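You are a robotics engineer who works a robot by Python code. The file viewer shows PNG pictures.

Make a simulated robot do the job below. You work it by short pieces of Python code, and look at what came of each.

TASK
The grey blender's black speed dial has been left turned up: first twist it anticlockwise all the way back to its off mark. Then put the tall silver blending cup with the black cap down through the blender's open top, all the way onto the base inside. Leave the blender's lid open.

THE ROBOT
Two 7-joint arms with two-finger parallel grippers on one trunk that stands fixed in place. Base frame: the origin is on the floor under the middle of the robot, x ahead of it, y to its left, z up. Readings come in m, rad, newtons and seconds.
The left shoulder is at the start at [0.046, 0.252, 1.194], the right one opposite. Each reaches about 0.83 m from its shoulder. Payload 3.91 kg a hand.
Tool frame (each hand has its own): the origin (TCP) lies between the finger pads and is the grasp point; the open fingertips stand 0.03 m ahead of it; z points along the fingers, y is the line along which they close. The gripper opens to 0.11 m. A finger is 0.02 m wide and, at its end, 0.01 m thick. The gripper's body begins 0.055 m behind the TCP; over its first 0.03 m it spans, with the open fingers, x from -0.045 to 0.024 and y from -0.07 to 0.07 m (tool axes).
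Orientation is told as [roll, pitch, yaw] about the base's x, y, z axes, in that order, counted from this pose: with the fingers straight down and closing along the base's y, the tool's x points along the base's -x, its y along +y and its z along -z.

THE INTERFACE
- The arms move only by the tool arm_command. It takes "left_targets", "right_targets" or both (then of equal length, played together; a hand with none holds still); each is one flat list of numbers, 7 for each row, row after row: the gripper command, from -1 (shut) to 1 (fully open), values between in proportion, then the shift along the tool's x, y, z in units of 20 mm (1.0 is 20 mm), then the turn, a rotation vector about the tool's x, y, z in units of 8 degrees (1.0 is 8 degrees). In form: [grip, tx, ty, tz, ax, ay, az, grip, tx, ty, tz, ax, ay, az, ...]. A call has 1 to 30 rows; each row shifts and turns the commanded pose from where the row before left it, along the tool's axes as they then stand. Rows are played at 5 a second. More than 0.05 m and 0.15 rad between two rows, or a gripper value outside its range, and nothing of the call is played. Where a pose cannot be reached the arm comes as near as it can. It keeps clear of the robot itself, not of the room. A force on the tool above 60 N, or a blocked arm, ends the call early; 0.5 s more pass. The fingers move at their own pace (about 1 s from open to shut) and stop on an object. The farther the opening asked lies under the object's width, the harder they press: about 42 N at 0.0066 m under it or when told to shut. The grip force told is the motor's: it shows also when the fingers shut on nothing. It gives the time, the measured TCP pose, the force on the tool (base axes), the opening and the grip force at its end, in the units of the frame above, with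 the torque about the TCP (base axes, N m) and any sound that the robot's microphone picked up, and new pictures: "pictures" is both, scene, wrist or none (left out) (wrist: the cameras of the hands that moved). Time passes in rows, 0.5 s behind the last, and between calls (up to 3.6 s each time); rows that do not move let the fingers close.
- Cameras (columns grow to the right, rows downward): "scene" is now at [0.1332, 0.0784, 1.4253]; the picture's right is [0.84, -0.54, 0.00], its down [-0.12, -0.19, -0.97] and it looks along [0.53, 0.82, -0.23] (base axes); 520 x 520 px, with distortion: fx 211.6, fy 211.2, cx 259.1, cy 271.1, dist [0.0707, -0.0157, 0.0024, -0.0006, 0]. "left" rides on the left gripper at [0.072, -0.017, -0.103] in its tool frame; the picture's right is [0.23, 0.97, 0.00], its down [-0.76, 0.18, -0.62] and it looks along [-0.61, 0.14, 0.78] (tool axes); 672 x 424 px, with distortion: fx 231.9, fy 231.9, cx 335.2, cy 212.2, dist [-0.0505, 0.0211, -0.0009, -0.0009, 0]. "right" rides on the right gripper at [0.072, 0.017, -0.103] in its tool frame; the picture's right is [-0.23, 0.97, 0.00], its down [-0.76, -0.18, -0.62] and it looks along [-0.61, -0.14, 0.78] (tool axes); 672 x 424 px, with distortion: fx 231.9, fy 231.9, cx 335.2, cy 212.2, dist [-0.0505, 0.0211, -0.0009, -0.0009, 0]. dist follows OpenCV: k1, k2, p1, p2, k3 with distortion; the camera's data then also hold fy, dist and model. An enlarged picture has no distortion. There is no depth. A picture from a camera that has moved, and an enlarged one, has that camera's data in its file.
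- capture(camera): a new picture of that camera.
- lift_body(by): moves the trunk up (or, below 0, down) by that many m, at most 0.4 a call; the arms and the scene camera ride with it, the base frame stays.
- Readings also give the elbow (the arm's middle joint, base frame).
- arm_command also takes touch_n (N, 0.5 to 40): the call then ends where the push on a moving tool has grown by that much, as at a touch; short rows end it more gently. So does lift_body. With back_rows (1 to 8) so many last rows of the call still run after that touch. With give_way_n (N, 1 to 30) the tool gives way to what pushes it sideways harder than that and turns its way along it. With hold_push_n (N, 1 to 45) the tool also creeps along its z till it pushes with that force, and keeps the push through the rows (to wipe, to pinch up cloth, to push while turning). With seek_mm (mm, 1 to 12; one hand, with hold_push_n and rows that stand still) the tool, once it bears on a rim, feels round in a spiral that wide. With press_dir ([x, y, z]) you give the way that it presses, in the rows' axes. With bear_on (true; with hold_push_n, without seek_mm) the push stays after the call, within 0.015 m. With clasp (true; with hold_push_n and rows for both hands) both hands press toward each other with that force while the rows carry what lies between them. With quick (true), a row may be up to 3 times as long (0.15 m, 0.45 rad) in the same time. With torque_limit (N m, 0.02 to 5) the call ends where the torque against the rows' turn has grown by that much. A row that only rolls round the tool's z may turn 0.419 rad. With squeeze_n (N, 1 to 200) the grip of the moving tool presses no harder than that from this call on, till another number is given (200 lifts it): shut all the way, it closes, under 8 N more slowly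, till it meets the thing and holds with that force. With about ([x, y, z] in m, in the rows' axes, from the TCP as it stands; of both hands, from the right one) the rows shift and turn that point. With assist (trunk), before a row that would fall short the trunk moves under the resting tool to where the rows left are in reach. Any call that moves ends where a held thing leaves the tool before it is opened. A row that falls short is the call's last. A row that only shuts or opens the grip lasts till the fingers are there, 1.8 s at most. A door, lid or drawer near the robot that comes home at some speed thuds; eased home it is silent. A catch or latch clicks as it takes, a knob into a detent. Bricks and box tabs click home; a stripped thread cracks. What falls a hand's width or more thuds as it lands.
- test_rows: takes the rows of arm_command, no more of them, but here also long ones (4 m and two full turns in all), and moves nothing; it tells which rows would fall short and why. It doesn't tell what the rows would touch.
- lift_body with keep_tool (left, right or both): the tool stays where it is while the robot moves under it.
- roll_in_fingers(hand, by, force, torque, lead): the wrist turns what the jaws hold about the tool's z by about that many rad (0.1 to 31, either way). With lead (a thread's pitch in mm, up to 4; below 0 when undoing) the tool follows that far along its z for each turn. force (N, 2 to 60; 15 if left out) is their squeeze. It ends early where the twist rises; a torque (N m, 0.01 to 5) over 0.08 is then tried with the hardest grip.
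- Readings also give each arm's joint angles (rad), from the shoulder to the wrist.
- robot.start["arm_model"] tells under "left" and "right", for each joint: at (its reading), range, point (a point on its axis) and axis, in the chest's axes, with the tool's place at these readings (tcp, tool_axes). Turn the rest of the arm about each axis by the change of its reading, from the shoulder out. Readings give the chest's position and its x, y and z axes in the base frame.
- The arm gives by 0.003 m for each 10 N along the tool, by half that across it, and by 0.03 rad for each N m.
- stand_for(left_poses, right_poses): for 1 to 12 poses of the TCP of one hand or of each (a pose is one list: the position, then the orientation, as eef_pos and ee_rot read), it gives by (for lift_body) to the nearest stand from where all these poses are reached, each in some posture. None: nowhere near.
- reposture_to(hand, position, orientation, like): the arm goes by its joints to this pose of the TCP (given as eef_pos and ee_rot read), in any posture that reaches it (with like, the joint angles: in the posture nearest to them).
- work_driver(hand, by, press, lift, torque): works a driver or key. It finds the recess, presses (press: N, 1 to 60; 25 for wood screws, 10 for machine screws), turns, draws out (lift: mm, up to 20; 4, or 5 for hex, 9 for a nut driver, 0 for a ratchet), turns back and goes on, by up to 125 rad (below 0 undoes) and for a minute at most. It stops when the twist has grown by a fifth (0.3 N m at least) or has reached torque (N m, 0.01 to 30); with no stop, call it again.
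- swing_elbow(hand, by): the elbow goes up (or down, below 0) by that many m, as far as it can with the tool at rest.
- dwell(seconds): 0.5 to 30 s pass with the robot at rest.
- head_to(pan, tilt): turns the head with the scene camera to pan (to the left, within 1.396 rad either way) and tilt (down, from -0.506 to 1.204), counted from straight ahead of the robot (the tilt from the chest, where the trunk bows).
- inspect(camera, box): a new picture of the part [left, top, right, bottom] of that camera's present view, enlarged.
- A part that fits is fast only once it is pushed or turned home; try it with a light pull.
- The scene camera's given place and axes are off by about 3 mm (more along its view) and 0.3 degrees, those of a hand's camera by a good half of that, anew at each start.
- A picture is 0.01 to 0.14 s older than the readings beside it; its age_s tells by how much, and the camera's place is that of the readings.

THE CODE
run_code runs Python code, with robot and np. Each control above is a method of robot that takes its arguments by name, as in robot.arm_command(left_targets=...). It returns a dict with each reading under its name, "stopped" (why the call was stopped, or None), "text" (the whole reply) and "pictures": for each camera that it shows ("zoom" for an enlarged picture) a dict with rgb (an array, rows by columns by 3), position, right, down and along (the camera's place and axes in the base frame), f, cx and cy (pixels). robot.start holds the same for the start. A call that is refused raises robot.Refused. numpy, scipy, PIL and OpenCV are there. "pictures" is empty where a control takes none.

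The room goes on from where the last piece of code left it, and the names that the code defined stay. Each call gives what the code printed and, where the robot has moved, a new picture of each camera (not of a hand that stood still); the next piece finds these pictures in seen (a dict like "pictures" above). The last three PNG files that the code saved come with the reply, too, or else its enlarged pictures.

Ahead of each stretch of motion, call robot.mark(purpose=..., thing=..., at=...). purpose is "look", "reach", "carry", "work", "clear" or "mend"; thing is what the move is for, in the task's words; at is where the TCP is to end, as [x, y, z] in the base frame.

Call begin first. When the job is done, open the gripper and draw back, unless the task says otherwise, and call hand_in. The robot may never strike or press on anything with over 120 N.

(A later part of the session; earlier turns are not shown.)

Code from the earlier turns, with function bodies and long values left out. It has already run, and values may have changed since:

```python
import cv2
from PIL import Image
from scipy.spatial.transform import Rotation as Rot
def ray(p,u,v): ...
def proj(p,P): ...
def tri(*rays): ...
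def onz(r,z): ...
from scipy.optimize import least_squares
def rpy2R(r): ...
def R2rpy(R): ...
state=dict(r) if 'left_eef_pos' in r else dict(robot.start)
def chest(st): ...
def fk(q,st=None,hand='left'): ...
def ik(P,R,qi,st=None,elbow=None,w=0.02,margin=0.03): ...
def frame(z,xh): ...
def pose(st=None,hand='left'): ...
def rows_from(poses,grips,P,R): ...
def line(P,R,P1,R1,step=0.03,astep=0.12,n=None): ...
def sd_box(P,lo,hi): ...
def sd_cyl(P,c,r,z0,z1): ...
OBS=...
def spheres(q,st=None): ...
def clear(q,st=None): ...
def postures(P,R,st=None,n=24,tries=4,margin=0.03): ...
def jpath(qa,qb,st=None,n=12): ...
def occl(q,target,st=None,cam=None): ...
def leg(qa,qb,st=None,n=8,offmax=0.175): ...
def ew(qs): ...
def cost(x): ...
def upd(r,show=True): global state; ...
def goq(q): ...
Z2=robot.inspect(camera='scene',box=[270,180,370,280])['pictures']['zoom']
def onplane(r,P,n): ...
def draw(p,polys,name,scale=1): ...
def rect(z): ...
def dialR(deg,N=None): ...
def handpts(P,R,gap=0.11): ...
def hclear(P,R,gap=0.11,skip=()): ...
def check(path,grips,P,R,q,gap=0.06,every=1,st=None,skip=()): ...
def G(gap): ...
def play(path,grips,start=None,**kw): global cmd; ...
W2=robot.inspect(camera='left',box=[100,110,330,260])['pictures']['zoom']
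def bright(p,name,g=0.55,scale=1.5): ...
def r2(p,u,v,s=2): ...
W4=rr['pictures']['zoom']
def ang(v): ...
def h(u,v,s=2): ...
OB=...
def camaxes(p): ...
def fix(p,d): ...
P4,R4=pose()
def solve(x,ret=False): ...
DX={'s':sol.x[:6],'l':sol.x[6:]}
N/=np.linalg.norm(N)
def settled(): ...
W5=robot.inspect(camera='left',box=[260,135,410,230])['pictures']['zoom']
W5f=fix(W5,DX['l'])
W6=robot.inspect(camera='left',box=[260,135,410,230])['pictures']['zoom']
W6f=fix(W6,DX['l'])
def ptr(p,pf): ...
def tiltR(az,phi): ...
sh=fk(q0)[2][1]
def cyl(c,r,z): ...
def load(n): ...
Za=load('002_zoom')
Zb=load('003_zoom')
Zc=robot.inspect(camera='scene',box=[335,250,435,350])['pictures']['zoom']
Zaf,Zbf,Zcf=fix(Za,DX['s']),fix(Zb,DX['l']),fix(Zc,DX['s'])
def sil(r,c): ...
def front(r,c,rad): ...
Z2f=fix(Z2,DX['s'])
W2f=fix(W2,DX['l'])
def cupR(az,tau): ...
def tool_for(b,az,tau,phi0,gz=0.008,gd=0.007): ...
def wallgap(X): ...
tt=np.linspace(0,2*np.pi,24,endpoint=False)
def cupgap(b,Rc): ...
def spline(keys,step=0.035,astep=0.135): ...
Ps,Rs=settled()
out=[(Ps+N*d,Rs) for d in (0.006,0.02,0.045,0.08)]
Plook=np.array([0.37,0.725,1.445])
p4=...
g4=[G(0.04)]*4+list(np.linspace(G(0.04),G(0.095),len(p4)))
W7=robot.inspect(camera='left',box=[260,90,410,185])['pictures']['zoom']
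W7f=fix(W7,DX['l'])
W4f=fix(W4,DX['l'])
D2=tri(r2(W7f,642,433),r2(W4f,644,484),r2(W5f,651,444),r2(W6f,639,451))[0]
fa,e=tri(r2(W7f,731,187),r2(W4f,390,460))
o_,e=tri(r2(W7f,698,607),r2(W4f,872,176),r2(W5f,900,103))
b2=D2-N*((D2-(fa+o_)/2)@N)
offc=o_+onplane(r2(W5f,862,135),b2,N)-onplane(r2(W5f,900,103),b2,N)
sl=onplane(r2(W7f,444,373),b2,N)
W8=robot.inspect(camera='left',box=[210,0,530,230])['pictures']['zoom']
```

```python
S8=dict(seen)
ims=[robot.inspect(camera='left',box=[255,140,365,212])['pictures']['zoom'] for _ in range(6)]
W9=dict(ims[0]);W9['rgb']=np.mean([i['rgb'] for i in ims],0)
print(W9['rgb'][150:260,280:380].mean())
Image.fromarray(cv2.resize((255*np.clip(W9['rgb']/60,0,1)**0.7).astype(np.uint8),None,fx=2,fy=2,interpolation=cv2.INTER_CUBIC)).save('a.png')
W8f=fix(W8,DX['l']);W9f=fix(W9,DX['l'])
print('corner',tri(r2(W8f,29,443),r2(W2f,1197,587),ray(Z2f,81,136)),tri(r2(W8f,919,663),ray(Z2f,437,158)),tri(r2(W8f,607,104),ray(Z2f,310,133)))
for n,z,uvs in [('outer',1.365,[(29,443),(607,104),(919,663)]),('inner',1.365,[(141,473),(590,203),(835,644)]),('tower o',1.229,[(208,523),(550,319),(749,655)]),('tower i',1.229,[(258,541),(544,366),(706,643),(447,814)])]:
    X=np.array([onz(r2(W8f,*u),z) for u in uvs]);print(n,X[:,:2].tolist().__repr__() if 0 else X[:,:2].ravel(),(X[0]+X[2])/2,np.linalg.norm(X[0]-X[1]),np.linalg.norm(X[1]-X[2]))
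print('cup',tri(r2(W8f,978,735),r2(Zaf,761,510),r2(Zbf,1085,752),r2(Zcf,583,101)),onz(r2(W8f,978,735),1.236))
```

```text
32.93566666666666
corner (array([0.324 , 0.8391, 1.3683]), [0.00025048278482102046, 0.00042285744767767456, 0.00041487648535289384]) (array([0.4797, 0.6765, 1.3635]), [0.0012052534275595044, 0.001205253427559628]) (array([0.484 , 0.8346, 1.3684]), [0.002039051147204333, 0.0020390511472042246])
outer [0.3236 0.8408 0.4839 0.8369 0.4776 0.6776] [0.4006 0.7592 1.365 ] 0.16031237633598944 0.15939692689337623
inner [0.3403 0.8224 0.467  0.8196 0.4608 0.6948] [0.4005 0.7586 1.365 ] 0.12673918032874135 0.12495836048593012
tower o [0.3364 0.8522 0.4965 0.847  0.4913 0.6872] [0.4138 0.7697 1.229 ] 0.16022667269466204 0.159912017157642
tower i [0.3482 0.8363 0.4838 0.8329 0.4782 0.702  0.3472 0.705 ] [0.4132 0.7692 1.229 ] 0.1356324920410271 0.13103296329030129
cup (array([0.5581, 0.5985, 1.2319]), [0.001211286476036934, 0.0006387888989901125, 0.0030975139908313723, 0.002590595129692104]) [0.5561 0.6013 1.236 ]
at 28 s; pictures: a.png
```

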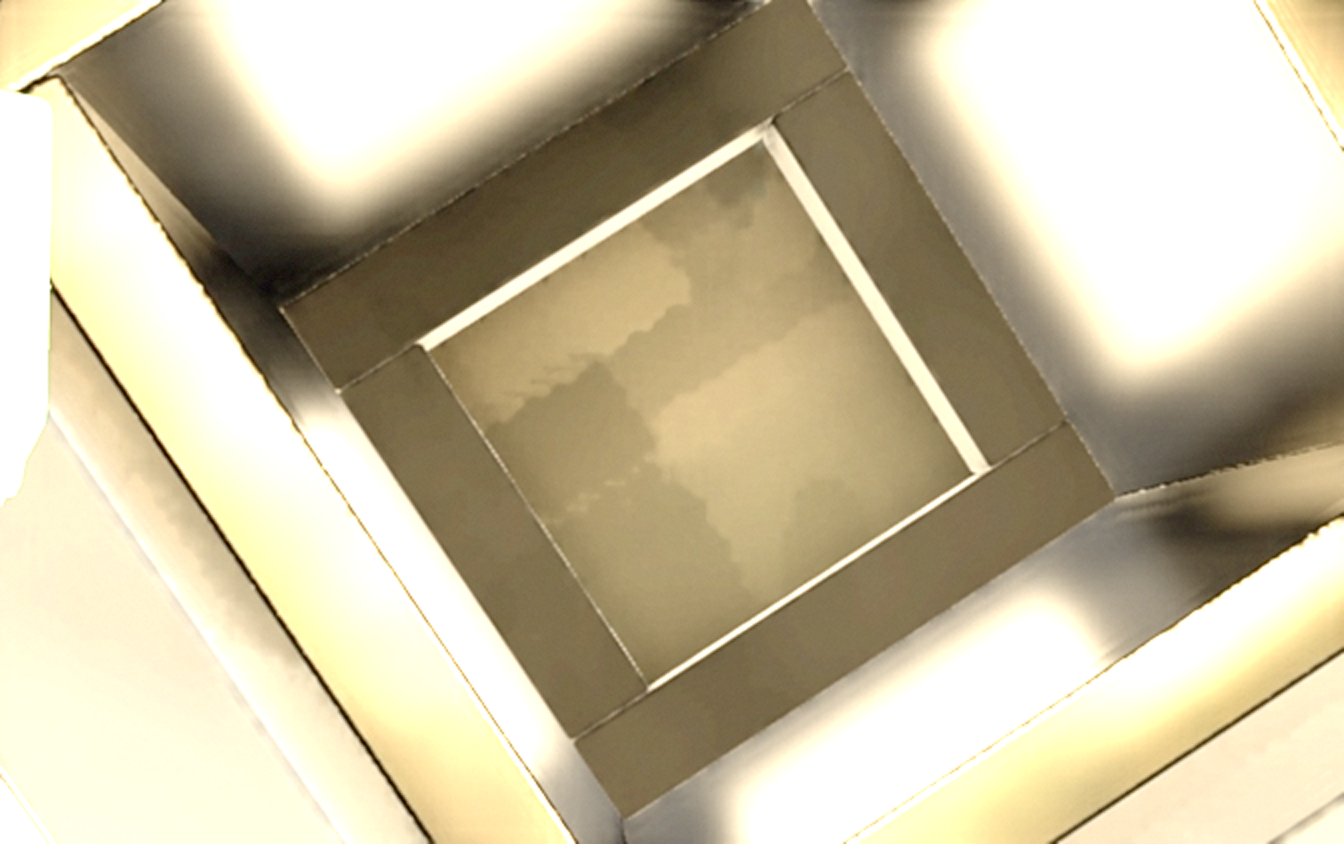

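```python
OB['box_ft'].append(('l',W8,h(29,443)))
OB['box_nbt']=[('s',Z2,(437,158)),('l',W8,h(919,663))]
OB['box_fbt']=[('s',Z2,(310,133)),('l',W8,h(607,104))]
OB['in_f']=[('l',W2,h(1128,636)),('l',W8,h(141,473))]
OB['cuptop']=[('l',W8,h(978,735)),('s',Za,h(761,510)),('l',Zb,h(1085,752)),('s',Zc,h(583,101))]
OB['cnt']=[('s',Za,h(969,938)),('l',Zb,h(549,490))]
OB['clip']=[('s',Zc,h(712,995)),('l',Zb,h(676,527))]
OB['tow_b'].append(('l',Zb,h(1190,469)))
OB['dial']+=[('l',W7,h(642,433)),('l',W5,h(651,444)),('l',W6,h(639,451))]
OB['fast'].append(('l',W7,h(731,187)))
OB['tow_n'].append(('l',W7,h(68,59)))
OB['outlet']=[('l',W2,h(1244,380)),('l',W8,h(0,0))];del OB['outlet']
def fix(p,d):
    Cc=camaxes(p);q=dict(p);q['position']=np.array(p['position'])+Cc@d[:3];C2=Cc@Rot.from_rotvec(d[3:6]).as_matrix()
    q['right'],q['down'],q['along']=C2.T
    if len(d)>6:
        q['f']=p['f']*(1+d[6])
        if p.get('fy'): q['fy']=p['fy']*(1+d[6])
    return q
def wtri(rays):
    X=tri(*rays)[0];w=[1/np.linalg.norm(X-o)**2 for o,_ in rays]
    A=sum(wi*(np.eye(3)-np.outer(dd,dd)) for wi,(o,dd) in zip(w,rays));b=sum(wi*(np.eye(3)-np.outer(dd,dd))@o for wi,(o,dd) in zip(w,rays));return np.linalg.solve(A,b)
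def solve(x,fs,ret=False):
    d={'s':x[:7],'l':x[7:]};e=[];out={};rs={}
    for k,v in OB.items():
        rays=[ray(fix(p,d[c]),*uv) for c,p,uv in v];X=wtri(rays);out[k]=X;rs[k]=[round(1000*float(np.linalg.norm(np.cross(X-o,dd))),1) for o,dd in rays]
        for o,dd in rays: e+=list(np.cross(X-o,dd)/(np.linalg.norm(X-o)*0.0015+0.0003))
    tips=[R4.T@(onplane(r2(fix(W4,d['l']),*uv),P4+R4[:,2]*0.029,R4[:,2])-P4) for uv in [(298,541),(1128,717)]]
    e.append((tips[0][1]+tips[1][1])/2/0.0004)
    zz=np.array([out[k][2] for k in('box_ft','box_nbt','box_fbt','in_f')]);e+=list((zz-zz.mean())/0.0007)
    e+=[(out[a][2]-out[b][2])/0.0007 for a,b in [('pn_top','pf_top'),('pn_bot','pf_bot'),('tow_n','tow_f'),('tow_n','tow_b')]]
    if ret: return out,rs,tips,np.sqrt(np.mean(np.square(e)))
    return np.r_[e,x[:3]/0.003,x[3:6]/0.005,x[6]/fs,x[7:10]/0.0018,x[10:13]/0.003,x[13]/fs]
for fs in (0.0001,0.01):
    sol=least_squares(solve,np.zeros(14),x_scale=0.003,jac='3-point',args=(fs,),loss='soft_l1');print(sol.x[:7],sol.x[7:])
    T2,rs,tips,rms=solve(sol.x,fs,True);print(rms,tips)
    for k in T2: print(k,T2[k],rs[k])
```

```text
[-0.0035 -0.0028  0.0081 -0.007  -0.0016 -0.003   0.    ] [ 0.0023 -0.0023 -0.0028 -0.0027 -0.0004  0.0046 -0.    ]
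0.7705182640350768 [array([ 0.0102, -0.0258,  0.029 ]), array([0.0099, 0.0257, 0.029 ])]
pn_top [0.3238 0.6911 1.0717] [0.7, 0.4, 0.1]
pf_top [0.3282 0.8473 1.0767] [0.2, 0.5, 0.1]
pn_bot [0.2548 0.6941 1.0403] [0.3, 0.1]
pf_bot [0.2593 0.8522 1.0424] [0.9, 0.4]
dial [0.2909 0.7396 1.0746] [0.6, 0.6, 0.9, 0.4, 0.4, 0.1]
ptr_out [0.3005 0.737  1.085 ] [0.4, 0.3, 0.0]
ptr_in [0.2906 0.7393 1.0809] [0.6, 0.1, 0.0]
fast [0.2898 0.7195 1.0573] [0.6, 0.4, 0.2, 0.3]
lab1 [0.2781 0.84   1.0539] [1.0, 0.2, 0.1]
lab2 [0.2771 0.8032 1.0528] [0.5, 0.4, 0.0]
lab3 [0.2844 0.8032 1.0561] [1.1, 0.4, 0.1]
box_nb [0.3195 0.6841 1.2299] [1.0, 0.3]
box_nbb [0.4778 0.6796 1.2307] [0.1, 0.1]
box_ft [0.3244 0.8401 1.3676] [2.4, 0.6, 0.1]
tow_n [0.3377 0.706  1.1004] [0.3, 0.6, 0.1]
tow_b [0.4605 0.7026 1.1003] [0.5, 0.1, 0.3]
tow_f [0.3416 0.8297 1.1037] [0.5, 0.1]
box_nbt [0.478  0.6771 1.3646] [0.6, 0.1]
box_fbt [0.4827 0.8352 1.3679] [0.5, 0.0]
in_f [0.341  0.8214 1.3687] [0.1, 0.0]
cuptop [0.5567 0.5987 1.2332] [0.6, 0.6, 1.1, 1.3]
cnt [0.5985 0.4279 0.9835] [0.4, 0.2]
clip [0.6047 0.5337 0.9865] [0.2, 0.1]
[-0.0036 -0.0025  0.0016 -0.0066 -0.0012 -0.0032  0.011 ] [ 0.0022 -0.0023 -0.0026 -0.0025 -0.0002  0.0047 -0.0005]
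0.7858490451610172 [array([ 0.0101, -0.0258,  0.029 ]), array([0.0099, 0.0257, 0.029 ])]
pn_top [0.3237 0.6911 1.0718] [0.8, 0.4, 0.1]
pf_top [0.328  0.8472 1.0769] [0.2, 0.5, 0.1]
pn_bot [0.2548 0.6942 1.0404] [0.3, 0.1]
pf_bot [0.2592 0.8519 1.0429] [0.8, 0.3]
dial [0.2909 0.7396 1.0747] [0.6, 0.6, 0.9, 0.4, 0.4, 0.1]
ptr_out [0.3004 0.737  1.0851] [0.4, 0.3, 0.0]
ptr_in [0.2906 0.7393 1.081 ] [0.7, 0.1, 0.1]
fast [0.2898 0.7195 1.0574] [0.5, 0.4, 0.2, 0.3]
lab1 [0.278  0.8398 1.0541] [0.9, 0.2, 0.0]
lab2 [0.277  0.8031 1.053 ] [0.4, 0.4, 0.0]
lab3 [0.2843 0.8032 1.0563] [1.0, 0.4, 0.1]
box_nb [0.3196 0.6843 1.2298] [1.0, 0.3]
box_nbb [0.4778 0.6797 1.2307] [0.1, 0.0]
box_ft [0.3244 0.8401 1.3675] [2.5, 0.6, 0.0]
tow_n [0.3377 0.7061 1.1004] [0.3, 0.6, 0.1]
tow_b [0.4604 0.7027 1.1003] [0.3, 0.1, 0.2]
tow_f [0.3415 0.8296 1.1038] [0.5, 0.1]
box_nbt [0.478  0.677  1.3645] [0.5, 0.1]
box_fbt [0.4829 0.8354 1.3675] [0.1, 0.0]
in_f [0.3409 0.8214 1.3686] [0.1, 0.1]
cuptop [0.5568 0.5987 1.2332] [0.5, 0.6, 1.1, 1.3]
cnt [0.5983 0.4278 0.9837] [0.4, 0.2]
clip [0.6046 0.5337 0.9866] [0.2, 0.1]
at 28 s; pictures: none, as the robot has not moved
```

```python
def solve(x,fs,ret=False):
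    d={'s':x[:7],'l':x[7:14]};e=[];out={};rs={}
    for k,v in OB.items():
        rays=[ray(fix(p,d[c]),*uv) for c,p,uv in v];X=wtri(rays);out[k]=X;rs[k]=[round(1000*float(np.linalg.norm(np.cross(X-o,dd))),1) for o,dd in rays]
        for o,dd in rays: e+=list(np.cross(X-o,dd)/(np.linalg.norm(X-o)*0.0015+0.0003))
    tips=[R4.T@(onplane(r2(fix(W4,d['l']),*uv),P4+R4[:,2]*0.029,R4[:,2])-P4) for uv in [(298,541),(1128,717)]]
    e.append((tips[0][1]+tips[1][1])/2/0.0004)
    u=np.array([x[14],x[15],1])
    zz=np.array([out[k]@u for k in('box_ft','box_nbt','box_fbt','in_f')]);e+=list((zz-zz.mean())/0.0007)
    e+=[(out[a]-out[b])@u/0.0007 for a,b in [('pn_top','pf_top'),('pn_bot','pf_bot'),('tow_n','tow_f'),('tow_n','tow_b'),('box_nb','box_nbb')]]
    if ret: return out,rs,tips,np.sqrt(np.mean(np.square(e)))
    return np.r_[e,x[:3]/0.003,x[3:6]/0.005,x[6]/fs,x[7:10]/0.0018,x[10:13]/0.003,x[13]/fs]
sol=least_squares(solve,np.zeros(16),x_scale=0.003,jac='3-point',args=(0.003,),loss='soft_l1');print(sol.x)
T,rs,tips,rms=solve(sol.x,0.003,True);print(rms);DX={'s':sol.x[:7],'l':sol.x[7:14]}
for k in ('box_nb','box_nbb','box_ft','box_nbt','box_fbt','tow_n','tow_b','tow_f','cuptop','cnt'): print(k,T[k],rs[k])
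W8f=fix(W8,DX['l']);W9f=fix(W9,DX['l'])
# shaft model: centre at rim, rotation, sizes, depths
rimc=(T['box_ft']+T['box_nbt'])/2
M=[(W8f,(29,443),-1,1,0),(W8f,(607,104),1,1,0),(W8f,(919,663),1,-1,0),(W8f,(141,473),-1,1,1),(W8f,(590,203),1,1,1),(W8f,(835,644),1,-1,1),
(W8f,(208,523),-1,1,2),(W8f,(550,319),1,1,2),(W8f,(749,655),1,-1,2),(W9f,(60,72),-1,1,3),(W8f,(544,366),1,1,3),(W8f,(706,643),1,-1,3),(W8f,(447,814),-1,-1,3),
(W9f,(281,307),-1,1,4),(W9f,(1116,497),1,-1,4),(W9f,(623,819),-1,-1,4),(W9f,(420,342),-1,1,5),(W9f,(773,120),1,1,5),(W9f,(990,468),1,-1,5),(W9f,(648,691),-1,-1,5),(W9f,(762,139),1,1,6),(W9f,(974,474),1,-1,6)]
def shaft(x):
    c=np.r_[x[:2],rimc[2]];Rb=Rot.from_rotvec(x[2:5]).as_matrix();w=x[5:9];dz=x[9:12]
    lv=[(w[0],0),(w[1],0),(w[1],dz[0]),(w[2],dz[0]),(w[2],dz[1]),(w[3],dz[1]),(w[3],dz[2])]
    return np.concatenate([proj(p,c+Rb@np.array([a*lv[l][0],b*lv[l][0],-lv[l][1]]))[0]-np.array(h(*uv)) for p,uv,a,b,l in M])
s2=least_squares(shaft,[0.4,0.76,0,0,-0.03,0.08,0.063,0.052,0.033,0.07,0.25,0.27],x_scale=0.01);print(s2.x,np.abs(s2.fun).max())
Rb=Rot.from_rotvec(s2.x[2:5]).as_matrix();RIM=np.r_[s2.x[:2],rimc[2]];print('rim',RIM,'axis',Rb[:,2],'seat top',RIM-Rb[:,2]*s2.x[10],'floor',RIM-Rb[:,2]*s2.x[11],'tower foot',(T['tow_b']+T['tow_f'])/2)
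```

```text
[-0.0016  0.001   0.0062  0.0004 -0.0041  0.0006  0.0021  0.002  -0.0011
 -0.0026 -0.0001  0.0008  0.0052 -0.0004 -0.0016 -0.0337]
0.27504810912181615
box_nb [0.3198 0.6843 1.2303] [0.8, 0.2]
box_nbb [0.4785 0.6802 1.2305] [0.4, 0.1]
box_ft [0.3242 0.839  1.3686] [1.5, 0.3, 0.0]
box_nbt [0.478  0.6762 1.3642] [0.5, 0.1]
box_fbt [0.4821 0.8342 1.3689] [1.7, 0.2]
tow_n [0.3375 0.7065 1.1008] [0.7, 0.5, 0.1]
tow_b [0.4603 0.703  1.1009] [0.3, 0.2, 0.1]
tow_f [0.3409 0.8292 1.105 ] [0.6, 0.1]
cuptop [0.5567 0.5983 1.2337] [0.3, 0.6, 0.8, 0.8]
cnt [0.5979 0.4284 0.9842] [0.4, 0.2]
[ 0.4012  0.7574  0.0344 -0.0064 -0.0283  0.079   0.0619  0.0503  0.0343
  0.0582  0.2511  0.2697] 2.006140787986851
rim [0.4012 0.7574 1.3664] axis [-0.0069 -0.0343  0.9994] seat top [0.4029 0.766  1.1155] floor [0.403  0.7667 1.0968] tower foot [0.4006 0.7661 1.103 ]
at 28 s; pictures: none, as the robot has not moved
```

```python
Zaf,Zbf,Zcf=fix(Za,DX['s']),fix(Zb,DX['l']),fix(Zc,DX['s']);top=T['cuptop']
print('cap',[sil(r2(Zcf,*u),top) for u in[(442,110),(716,145)]],'body',np.array([sil(r2(Zcf,*u),top) for u in[(425,240),(672,280),(310,840),(540,850)]]))
print('bottom',front(r2(Zcf,420,950),top,0.029),front(r2(Zaf,755,856),top,0.029),'cap lower edge',front(r2(Zcf,570,183),top,0.032))
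Rb=Rot.from_rotvec([0.034,-0.003,-0.028]).as_matrix();RIM=np.array([0.4012,0.7574,1.3664]);AX=Rb[:,2]
def sq(w,d): return RIM+np.array([[a*w,b*w,-d] for a,b in[(-1,-1),(1,-1),(1,1),(-1,1),(-1,-1)]])@Rb.T
_=draw(Zaf,[(sq(0.0795,0),(255,0,0)),(sq(0.0795,0.134),(255,0,0)),(sq(0.062,0.134),(0,255,0)),(sq(0.062,0.264),(0,255,0)),(cyl(top,0.032,top[2]),(255,0,0)),(cyl(top,0.03,0.98),(255,0,0))],'a.png',2)
_=draw(Zbf,[(sq(0.062,0.264),(0,255,0)),(cyl(top,0.032,top[2]),(255,0,0)),(cyl(top,0.03,0.98),(255,0,0))],'b.png',2)
H=0.254;RC=0.030;CUP=np.r_[top[:2],top[2]-H]
CP=np.array([[RC*np.cos(a),RC*np.sin(a),z] for a in tt for z in np.linspace(0,H,86)])
def wallgap(X):
    L=(X-RIM)@Rb;m=np.abs(L[:,:2]).max(1);z=L[:,2]
    def sd(m0,m1,z0,z1):
        d=np.stack([np.maximum(m0-m,m-m1),np.maximum(z0-z,z-z1)],1);return np.linalg.norm(np.maximum(d,0),axis=1)+np.minimum(d.max(1),0)
    return np.minimum(np.minimum(sd(0.0619,0.08,-0.135,0),sd(0.0503,0.07,-0.3,-0.058)),sd(0.0343,0.06,-0.3,-0.249))
AZ=50;ua=np.array([np.cos(np.radians(AZ)),np.sin(np.radians(AZ)),0])
def cup_in(depth,tau,s_): return RIM+Rb@(s_*ua-[0,0,depth]),Rot.from_rotvec([0.034,-0.003,0]).as_matrix()@cupR(AZ,tau)
def tool_of(b,Rc,az,phi0,gz=0.008,gd=0.007):
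    R=Rc@tiltR(az,phi0);return b+Rc[:,2]*(H-gd)-gz*R[:,2],R
for nm,sh_ in [('low',sh),('high',np.array([0.012,0.252,1.255]))]:
  for phi0 in (45,50):
    o=[]
    for dp in (-0.025,0,0.03,0.06,0.09,0.12,0.15,0.18,0.21):
        best=None
        for s_ in np.arange(-0.02,0.0201,0.0025):
            for tau in range(0,50,1):
                b,Rc=cup_in(dp,tau,s_);P,R=tool_of(b,Rc,AZ,phi0)
                if np.linalg.norm(P-0.19*R[:,2]-sh_)<0.626:
                    g_=cupgap(b,Rc)
                    if best is None or g_>best[3]: best=(dp,tau,round(float(s_),4),round(float(g_),4))
                    break
        o.append(best)
    print(nm,phi0,o)
```

```text
cap [np.float64(-0.0316434061711614), np.float64(0.03235149267118259)] body [-0.0297  0.0297 -0.0294  0.0303]
bottom [0.5417 0.5735 0.9799] [0.5402 0.5745 0.9794] cap lower edge [0.5365 0.5735 1.2202]
low 45 [(-0.025, 19, 0.0075, 0.0406), (0, 16, 0.0025, 0.0312), (0.03, 13, 0.005, 0.0285), (0.06, 9, -0.0, 0.0197), (0.09, 6, 0.0025, 0.0185), (0.12, 3, 0.0025, 0.0184), (0.15, 0, -0.0, 0.0203), (0.18, 0, -0.0, 0.0203), (0.21, 0, -0.0, 0.0202)]
low 50 [(-0.025, 22, 0.0075, 0.041), (0, 18, 0.0025, 0.0315), (0.03, 15, 0.005, 0.0282), (0.06, 11, -0.0, 0.0195), (0.09, 8, 0.0025, 0.0185), (0.12, 5, 0.0025, 0.0179), (0.15, 3, 0.0025, 0.0184), (0.18, 0, -0.0, 0.0203), (0.21, 0, -0.0, 0.0202)]
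high 45 [(-0.025, 14, 0.005, 0.0409), (0, 11, -0.0, 0.0312), (0.03, 8, 0.0025, 0.0302), (0.06, 5, -0.0, 0.0201), (0.09, 2, -0.0, 0.0194), (0.12, 0, -0.0, 0.0203), (0.15, 0, -0.0, 0.0203), (0.18, 0, -0.0, 0.0203), (0.21, 0, -0.0, 0.0202)]
high 50 [(-0.025, 16, 0.005, 0.0407), (0, 13, -0.0, 0.031), (0.03, 10, 0.0025, 0.0291), (0.06, 7, -0.0, 0.0199), (0.09, 4, -0.0, 0.0185), (0.12, 2, -0.0, 0.0186), (0.15, 0, -0.0, 0.0203), (0.18, 0, -0.0, 0.0203), (0.21, 0, -0.0, 0.0202)]
at 28 s; pictures: a.png, b.png
```

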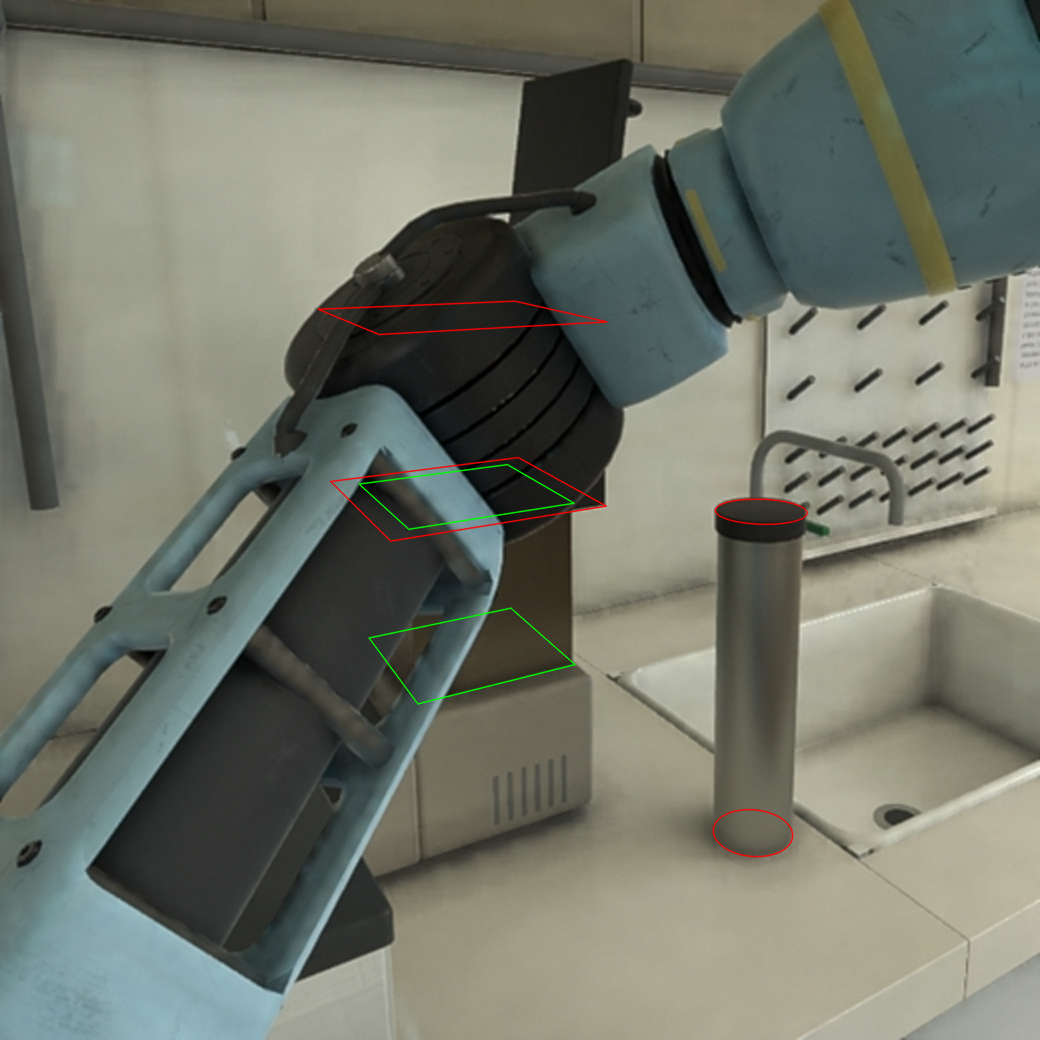

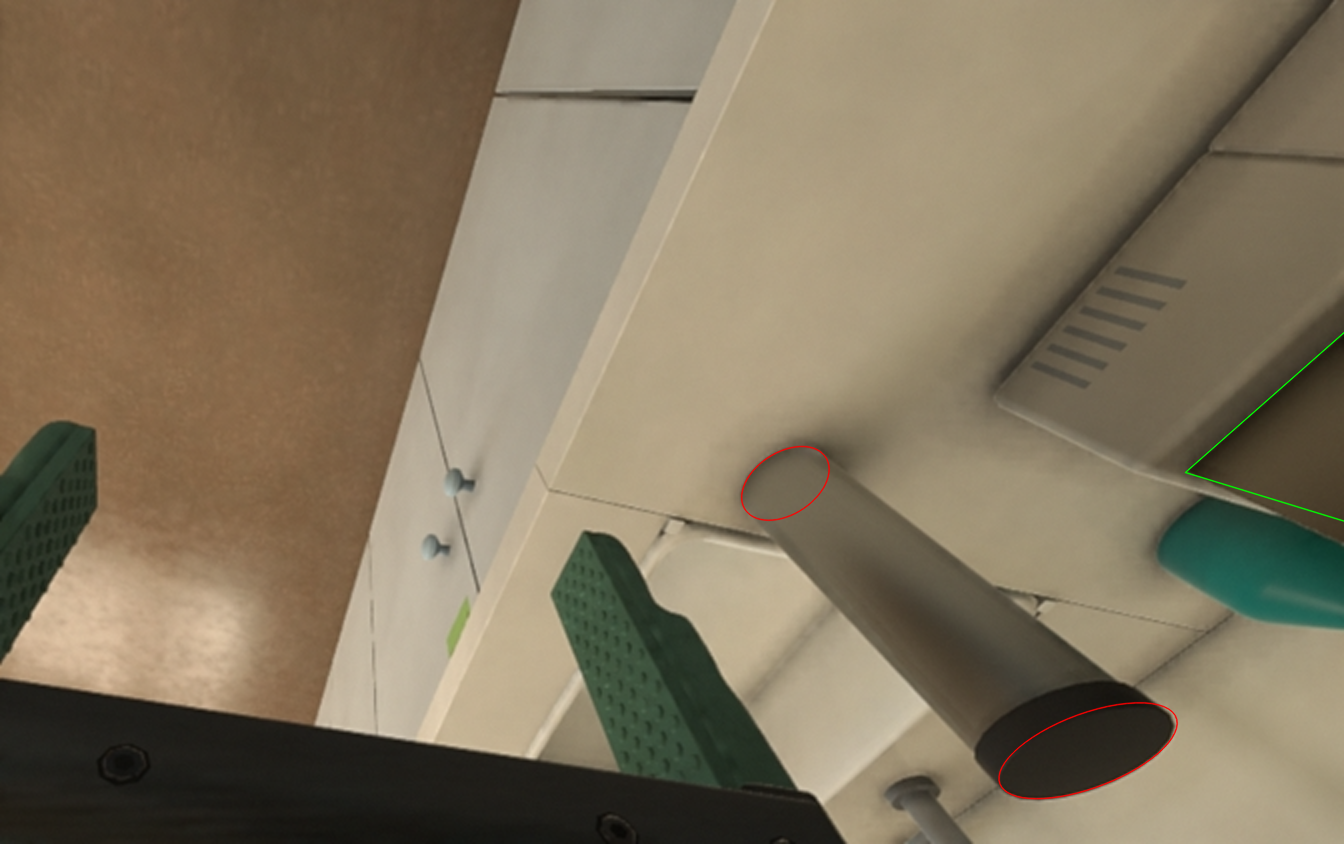

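```python
OBS['cup']=lambda P:sd_cyl(P,CUP[:2],0.032,0.9,1.235)
OBS['top']=lambda P:sd_box(P,[0.317,0.675,1.228],[0.484,0.842,1.369]);OBS['lid']=lambda P:sd_box(P,[0.472,0.668,1.37],[0.53,0.84,1.545])
PHI=54;GZ=0.011;AZG=42
Pg,Rg=tool_of(CUP,np.eye(3),AZG,PHI,GZ)
Ps,Rs=settled()
p5=spline([(Ps,Rs),(np.array([0.385,0.63,1.44]),tiltR(44,54)),(np.array([0.45,0.555,1.39]),Rg),(Pg-0.11*Rg[:,2],Rg),(Pg-0.065*Rg[:,2],Rg)],step=0.035)
rows=check(p5,[G(0.095)]*len(p5),Ps,Rs,np.array(state['left_joint angles']),gap=0.095)
t=robot.test_rows(left_targets=rows.ravel().tolist())['text'];print(t)
if t.startswith('every') and min(hclear(p,r_,0.095)[0] for p,r_ in p5)>0.015:
    robot.mark(purpose='reach',thing='tall silver blending cup',at=Pg.tolist())
    r=play(p5,G(0.095),start=(Ps,Rs))
    W10=robot.inspect(camera='left',box=[210,60,460,260])['pictures']['zoom'];W10f=fix(W10,DX['l'])
    q=dict(W10f);q['rgb']=255*(W10['rgb']/255.)**0.6
    _=draw(q,[(cyl(top,0.032,top[2]),(255,0,0))],'a.png',2)
```

```text
rows 10 max step 0.034 0.011
1 [0.374 0.689 1.443] [ 0.42  0.42 -0.81] [0.58 0.57 0.59] [ 2.63  0.27  0.98  0.98 -1.58 -1.71  2.49] 0.0 [0.28 0.37 1.41] (0.079, 'lid') (0.035, 'lid')
2 [0.379 0.656 1.442] [ 0.42  0.41 -0.81] [0.58 0.56 0.59] [ 2.59  0.18  0.98  1.11 -1.59 -1.74  2.45] 0.0 [0.29 0.33 1.41] (0.078, 'lid') (0.042, 'top')
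3 [0.387 0.623 1.439] [ 0.42  0.41 -0.81] [0.58 0.56 0.59] [ 2.55  0.09  0.97  1.22 -1.6  -1.76  2.44] 0.0 [0.31 0.31 1.4 ] (0.076, 'lid') (0.039, 'top')
4 [0.403 0.594 1.429] [ 0.43  0.4  -0.81] [0.59 0.55 0.59] [ 2.5   0.    0.98  1.3  -1.6  -1.76  2.44] 0.0 [0.32 0.28 1.39] (0.074, 'lid') (0.041, 'top')
5 [0.423 0.571 1.414] [ 0.43  0.4  -0.81] [0.6  0.55 0.59] [ 2.45 -0.06  0.99  1.37 -1.58 -1.75  2.45] 0.0 [0.33 0.26 1.37] (0.075, 'lid') (0.048, 'top')
6 [0.446 0.556 1.394] [ 0.44  0.39 -0.81] [0.6  0.54 0.59] [ 2.39 -0.11  1.01  1.41 -1.56 -1.73  2.48] 0.0 [0.34 0.24 1.36] (0.077, 'lid') (0.055, 'top')
7 [0.469 0.553 1.37 ] [ 0.44  0.39 -0.81] [0.6  0.54 0.59] [ 2.33 -0.13  1.03  1.42 -1.52 -1.69  2.51] 0.0 [0.35 0.23 1.34] (0.074, 'lid') (0.058, 'top')
8 [0.491 0.551 1.343] [ 0.44  0.39 -0.81] [0.6  0.54 0.59] [ 2.28 -0.15  1.06  1.43 -1.49 -1.65  2.54] 0.0 [0.35 0.23 1.32] (0.074, 'lid') (0.059, 'top')
9 [0.51  0.553 1.315] [ 0.44  0.39 -0.81] [0.6  0.54 0.59] [ 2.22 -0.16  1.09  1.44 -1.45 -1.6   2.56] 0.0 [0.36 0.23 1.3 ] (0.072, 'lid') (0.058, 'top')
10 [0.524 0.568 1.288] [ 0.44  0.39 -0.81] [0.6  0.54 0.59] [ 2.18 -0.13  1.13  1.42 -1.41 -1.55  2.57] 0.0 [0.37 0.24 1.29] (0.056, 'lid') (0.036, 'cup')
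every row is in reach
{'stopped': None, 'time_s': 30.7, 'left_eef_pos': [0.5222, 0.5659, 1.289], 'left_ee_rot': [0.004, 0.628, -2.409], 'left_wrist_force': [0.3, -0.5, -0.7], 'left_wrist_torque': [0.02, -0.01, -0.01], 'left_finger_gap': 0.0953, 'left_gripper_force': 0.0, 'left_joint angles': [2.201, -0.141, 1.152, 1.428, -1.424, -1.536, 2.56], 'left_elbow': [0.3658, 0.232, 1.2949], 'chest position': [0.0278, -0.0007, 1.2007]}
{"left joints allow a turn about the tool's z of": [5.76, -0.349]}
err [-0.0013 -0.0025  0.0008] [-0.0026 -0.0019 -0.0028]
at 31 s; pictures: scene, left, a.png
```

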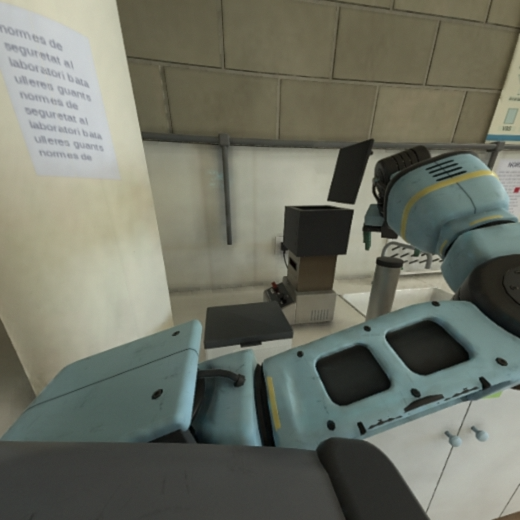

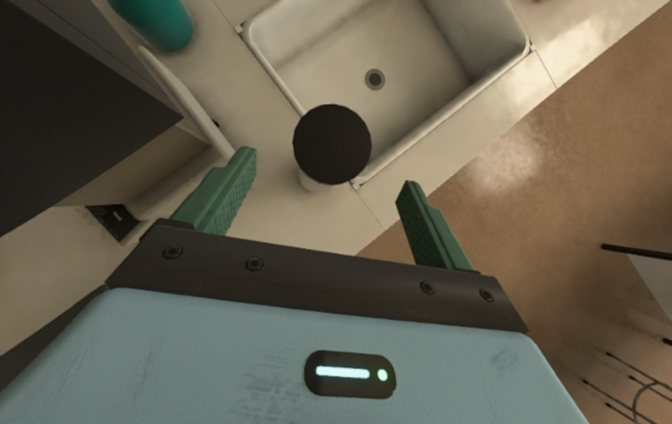

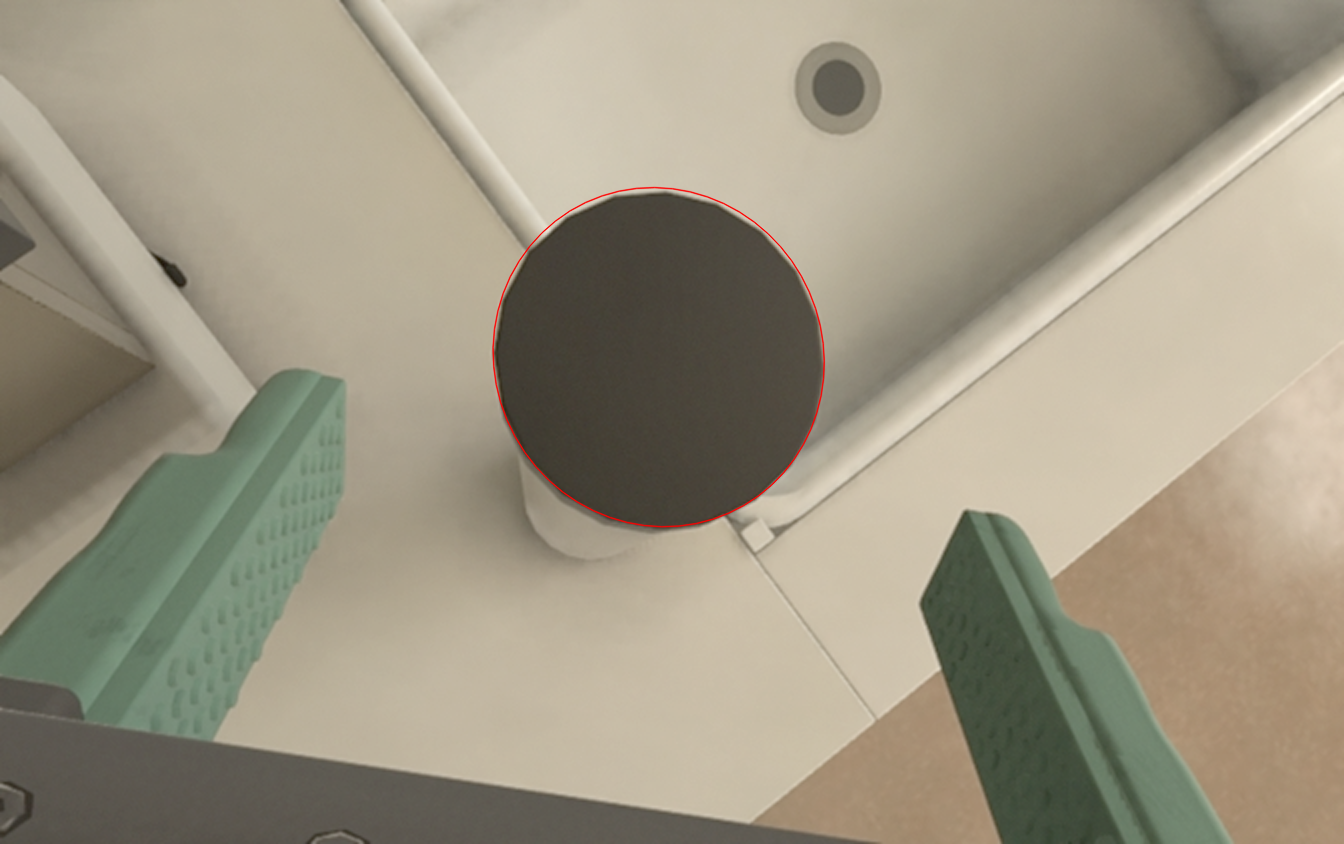

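```python
top=onz(r2(W10f,659,359),top[2]);CUP=np.r_[top[:2],top[2]-H];print(top)
Pg,Rg=tool_of(CUP,np.eye(3),AZG,PHI,GZ)
Ps,Rs=settled()
p6=[(Ps+(Pg-Ps)*f,Rg) for f in (0.35,0.68,0.9,1.0)]
r=play(p6,[G(0.095),G(0.09),G(0.085),G(0.08)],start=(Ps,Rs))
W11=robot.inspect(camera='left',box=[210,100,460,280])['pictures']['zoom'];W11f=fix(W11,DX['l'])
Ps,Rs=settled();print('cap mid in tool',Rs.T@(top-[0,0,0.007]-Ps))
q=dict(W11f);q['rgb']=255*(W11['rgb']/255.)**0.6
_=draw(q,[(cyl(top,0.0316,top[2]),(255,0,0))],'a.png',2)
Zd=robot.inspect(camera='scene',box=[345,190,445,290])['pictures']['zoom'];bright(Zd,'b.png',0.7,2)
Zr=robot.capture(camera='right')['pictures']['right'];bright(Zr,'c.png',0.9,1)
```

```text
[0.5562 0.5986 1.2337]
{'stopped': None, 'time_s': 32.0, 'left_eef_pos': [0.5517, 0.5942, 1.2358], 'left_ee_rot': [-0.001, 0.629, -2.408], 'left_wrist_force': [0.8, 0.0, -0.1], 'left_wrist_torque': [-0.02, 0.03, -0.01], 'left_finger_gap': 0.0803, 'left_gripper_force': 0.0, 'left_joint angles': [2.112, -0.08, 1.21, 1.353, -1.34, -1.442, 2.592], 'left_elbow': [0.3736, 0.2561, 1.2623], 'chest position': [0.0273, -0.0006, 1.2015]}
{"left joints allow a turn about the tool's z of": [6.109, -0.349]}
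err [ 0.0003 -0.0001  0.0002] [0.0011 0.     0.0011]
cap mid in tool [-0.0002  0.0004  0.0108]
at 32 s; pictures: scene, left, a.png, b.png, c.png
```

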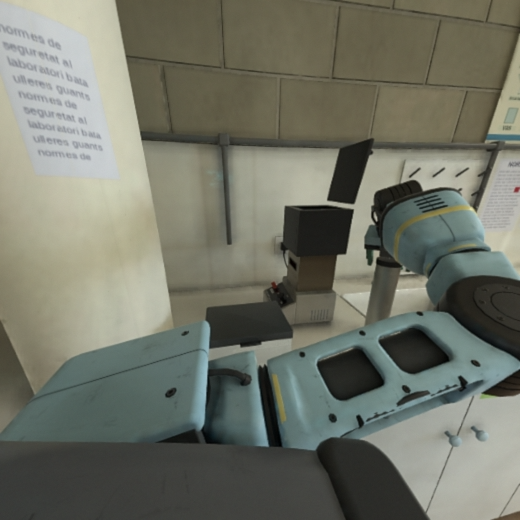

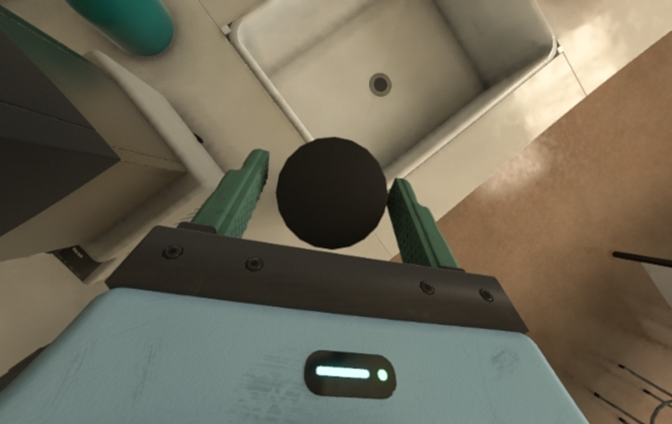

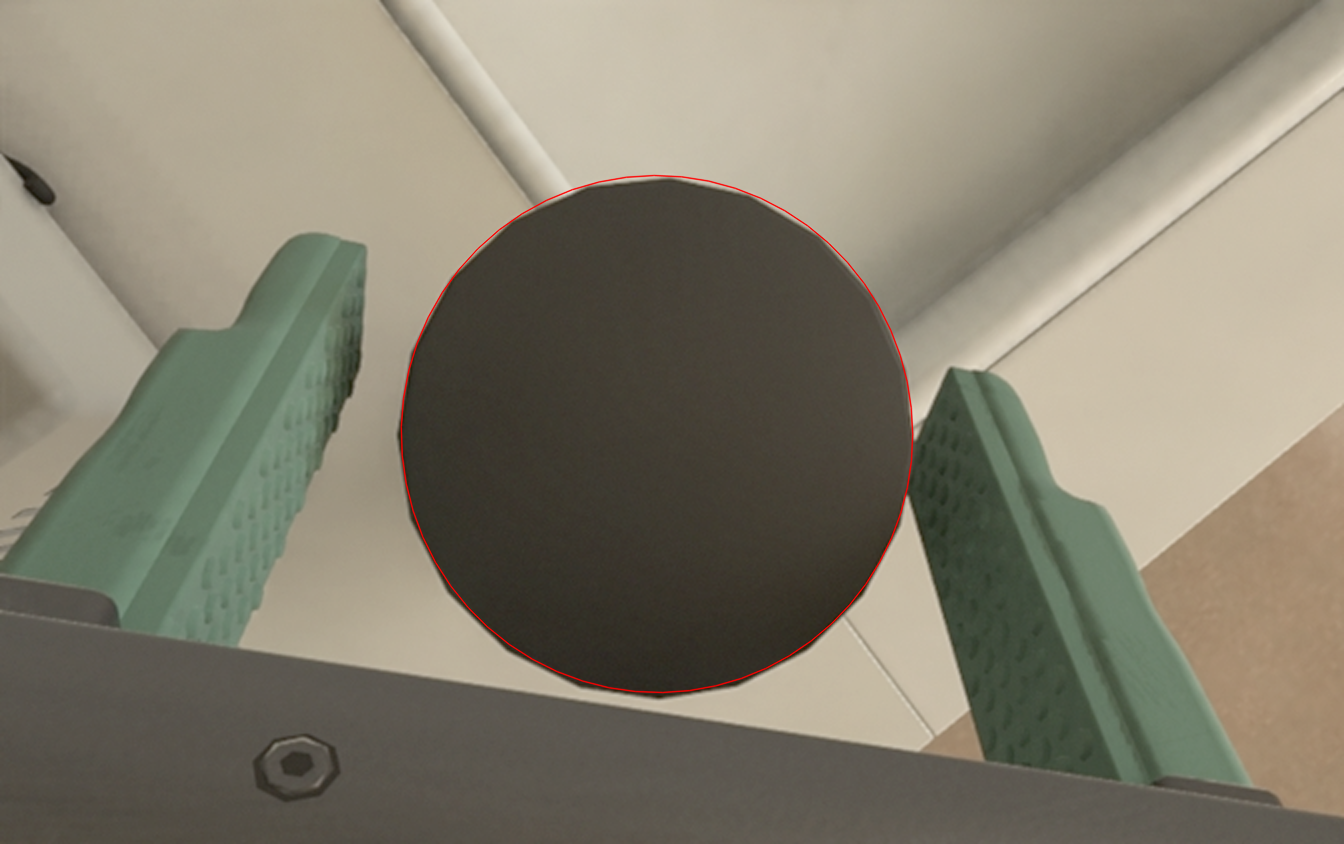

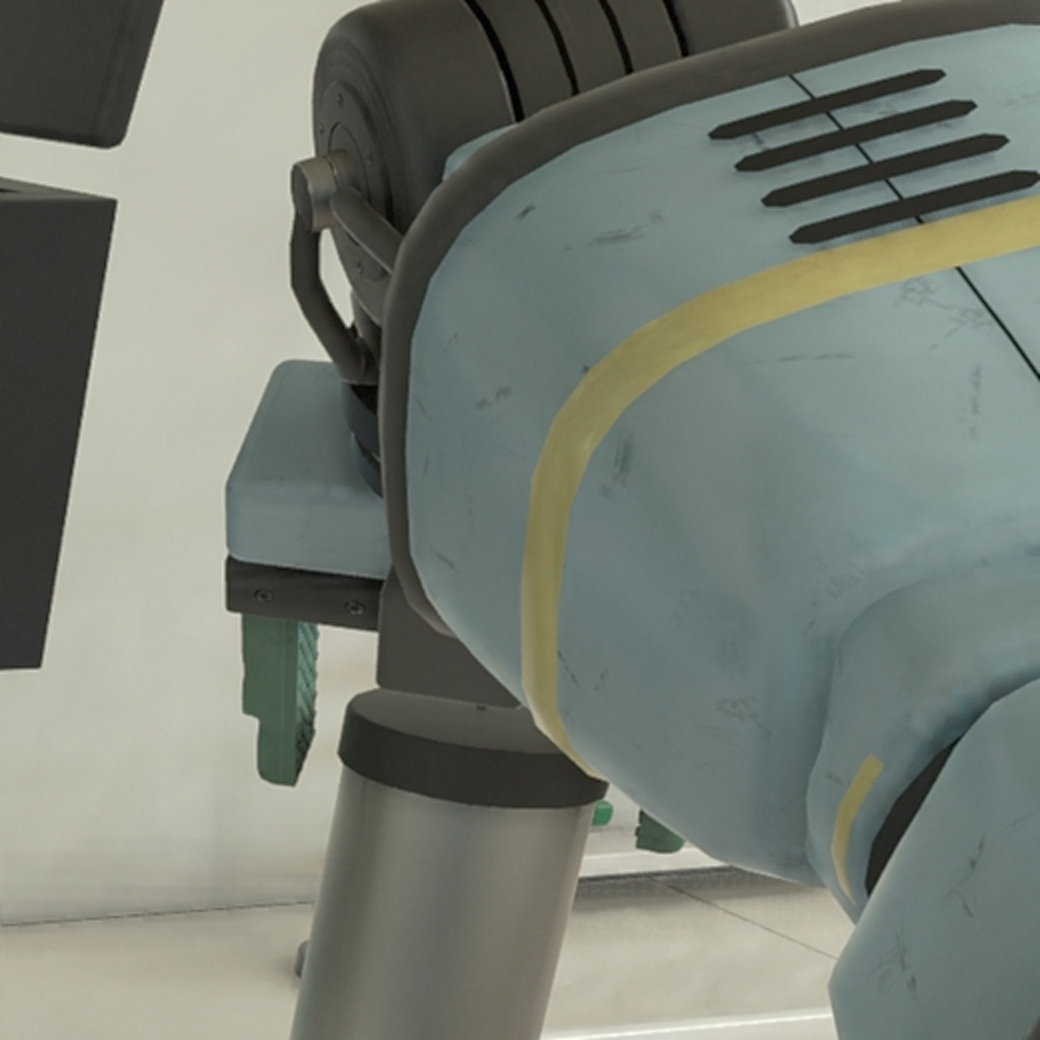

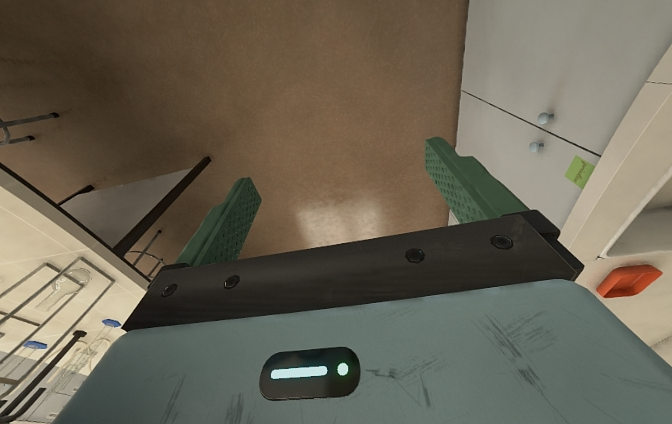

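```python
Zdf=fix(Zd,DX['s'])
for n,uv,x in [('bump',(380,686),-0.045),('rail',(226,609),-0.024),('tip',(292,785),-0.01)]:
    X=onplane(r2(Zdf,*uv),Ps+Rs[:,0]*x,Rs[:,0]);print(n,Rs.T@(X-Ps),'above cup top',X[2]-top[2])
def handmesh(gap):
    L=[[x,s*(gap/2+t),z] for x in(-0.012,0.012) for s in(-1,1) for t in(0,0.016) for z in np.linspace(0.03,-0.066,17)]
    L+=[[x,y,z] for x in(-0.025,0.025) for y in np.linspace(-0.063,0.063,22) for z in(-0.062,-0.08,-0.1)]
    L+=[[x,y,z] for x in(-0.046,-0.035) for y in np.linspace(-0.022,0.022,9) for z in np.linspace(BZ,-0.13,12)]
    return np.array(L)
for BZ in (-0.055,-0.065):
  for dp in (0.264,0.27,0.28):
    b,Rc=cup_in(dp,0,0);P,R=tool_of(b,Rc,AZ,PHI,GZ);M_=handmesh(0.078);w=wallgap(P+M_@R.T);print(BZ,dp,w.min().round(4),M_[w.argmin()])
```

```text
bump [-0.045  -0.0134 -0.0617] above cup top 0.0254134898069609
rail [-0.024  -0.054  -0.0575] above cup top 0.03441944085384341
tip [-0.01   -0.0412  0.0289] above cup top -0.027338028151746796
-0.055 0.264 0.0023 [-0.012 -0.055 -0.018]
-0.055 0.27 0.0001 [-0.012 -0.055 -0.024]
-0.055 0.28 -0.0066 [-0.046  0.022 -0.055]
-0.065 0.264 0.0023 [-0.012 -0.055 -0.018]
-0.065 0.27 0.0001 [-0.012 -0.055 -0.024]
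-0.065 0.28 -0.0021 [-0.012 -0.055 -0.03 ]
at 32 s; pictures: none, as the robot has not moved
```

```python
BZ=-0.06
def handmesh(gap):
    L=[[x*(0.01+0.004*(0.03-z)/0.08),s*(gap/2+t*(0.01 if z>0.012 else 0.0155)),z] for x in(-1,1) for s in(-1,1) for t in(0,1) for z in np.linspace(0.03,-0.06,31)]
    L+=[[x,y,z] for x in(-0.025,0.025) for y in np.linspace(-0.06,0.06,22) for z in(-0.057,-0.08,-0.1)]
    L+=[[x,y,z] for x in(-0.046,-0.035) for y in np.linspace(-0.016,0.016,9) for z in np.linspace(BZ,-0.13,12)]
    return np.array(L)
for az in (45,50,60,70,80,88):
    o=[]
    for dp in (0.264,0.27):
        for gap in (0.062,0.072):
            b,Rc=cup_in(dp,0,0);P,R=tool_of(b,Rc,az,PHI,GZ);M_=handmesh(gap);w=wallgap(P+M_@R.T);o.append(w.min().round(4))
    print(az,np.array(o),np.linalg.norm(P-0.19*R[:,2]-sh).round(3),np.linalg.norm(P+[0,0,0.03]-0.19*R[:,2]-sh).round(3))
```

```text
45 [0.008  0.005  0.0051 0.0021] 0.585 0.602
50 [0.0075 0.004  0.0048 0.0014] 0.584 0.6
60 [0.0075 0.0033 0.0053 0.0012] 0.584 0.6
70 [0.0089 0.0043 0.0074 0.0028] 0.587 0.604
80 [0.0119 0.007  0.0074 0.0063] 0.595 0.611
88 [0.0134 0.0102 0.0074 0.0074] 0.603 0.619
at 32 s; pictures: none, as the robot has not moved
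```

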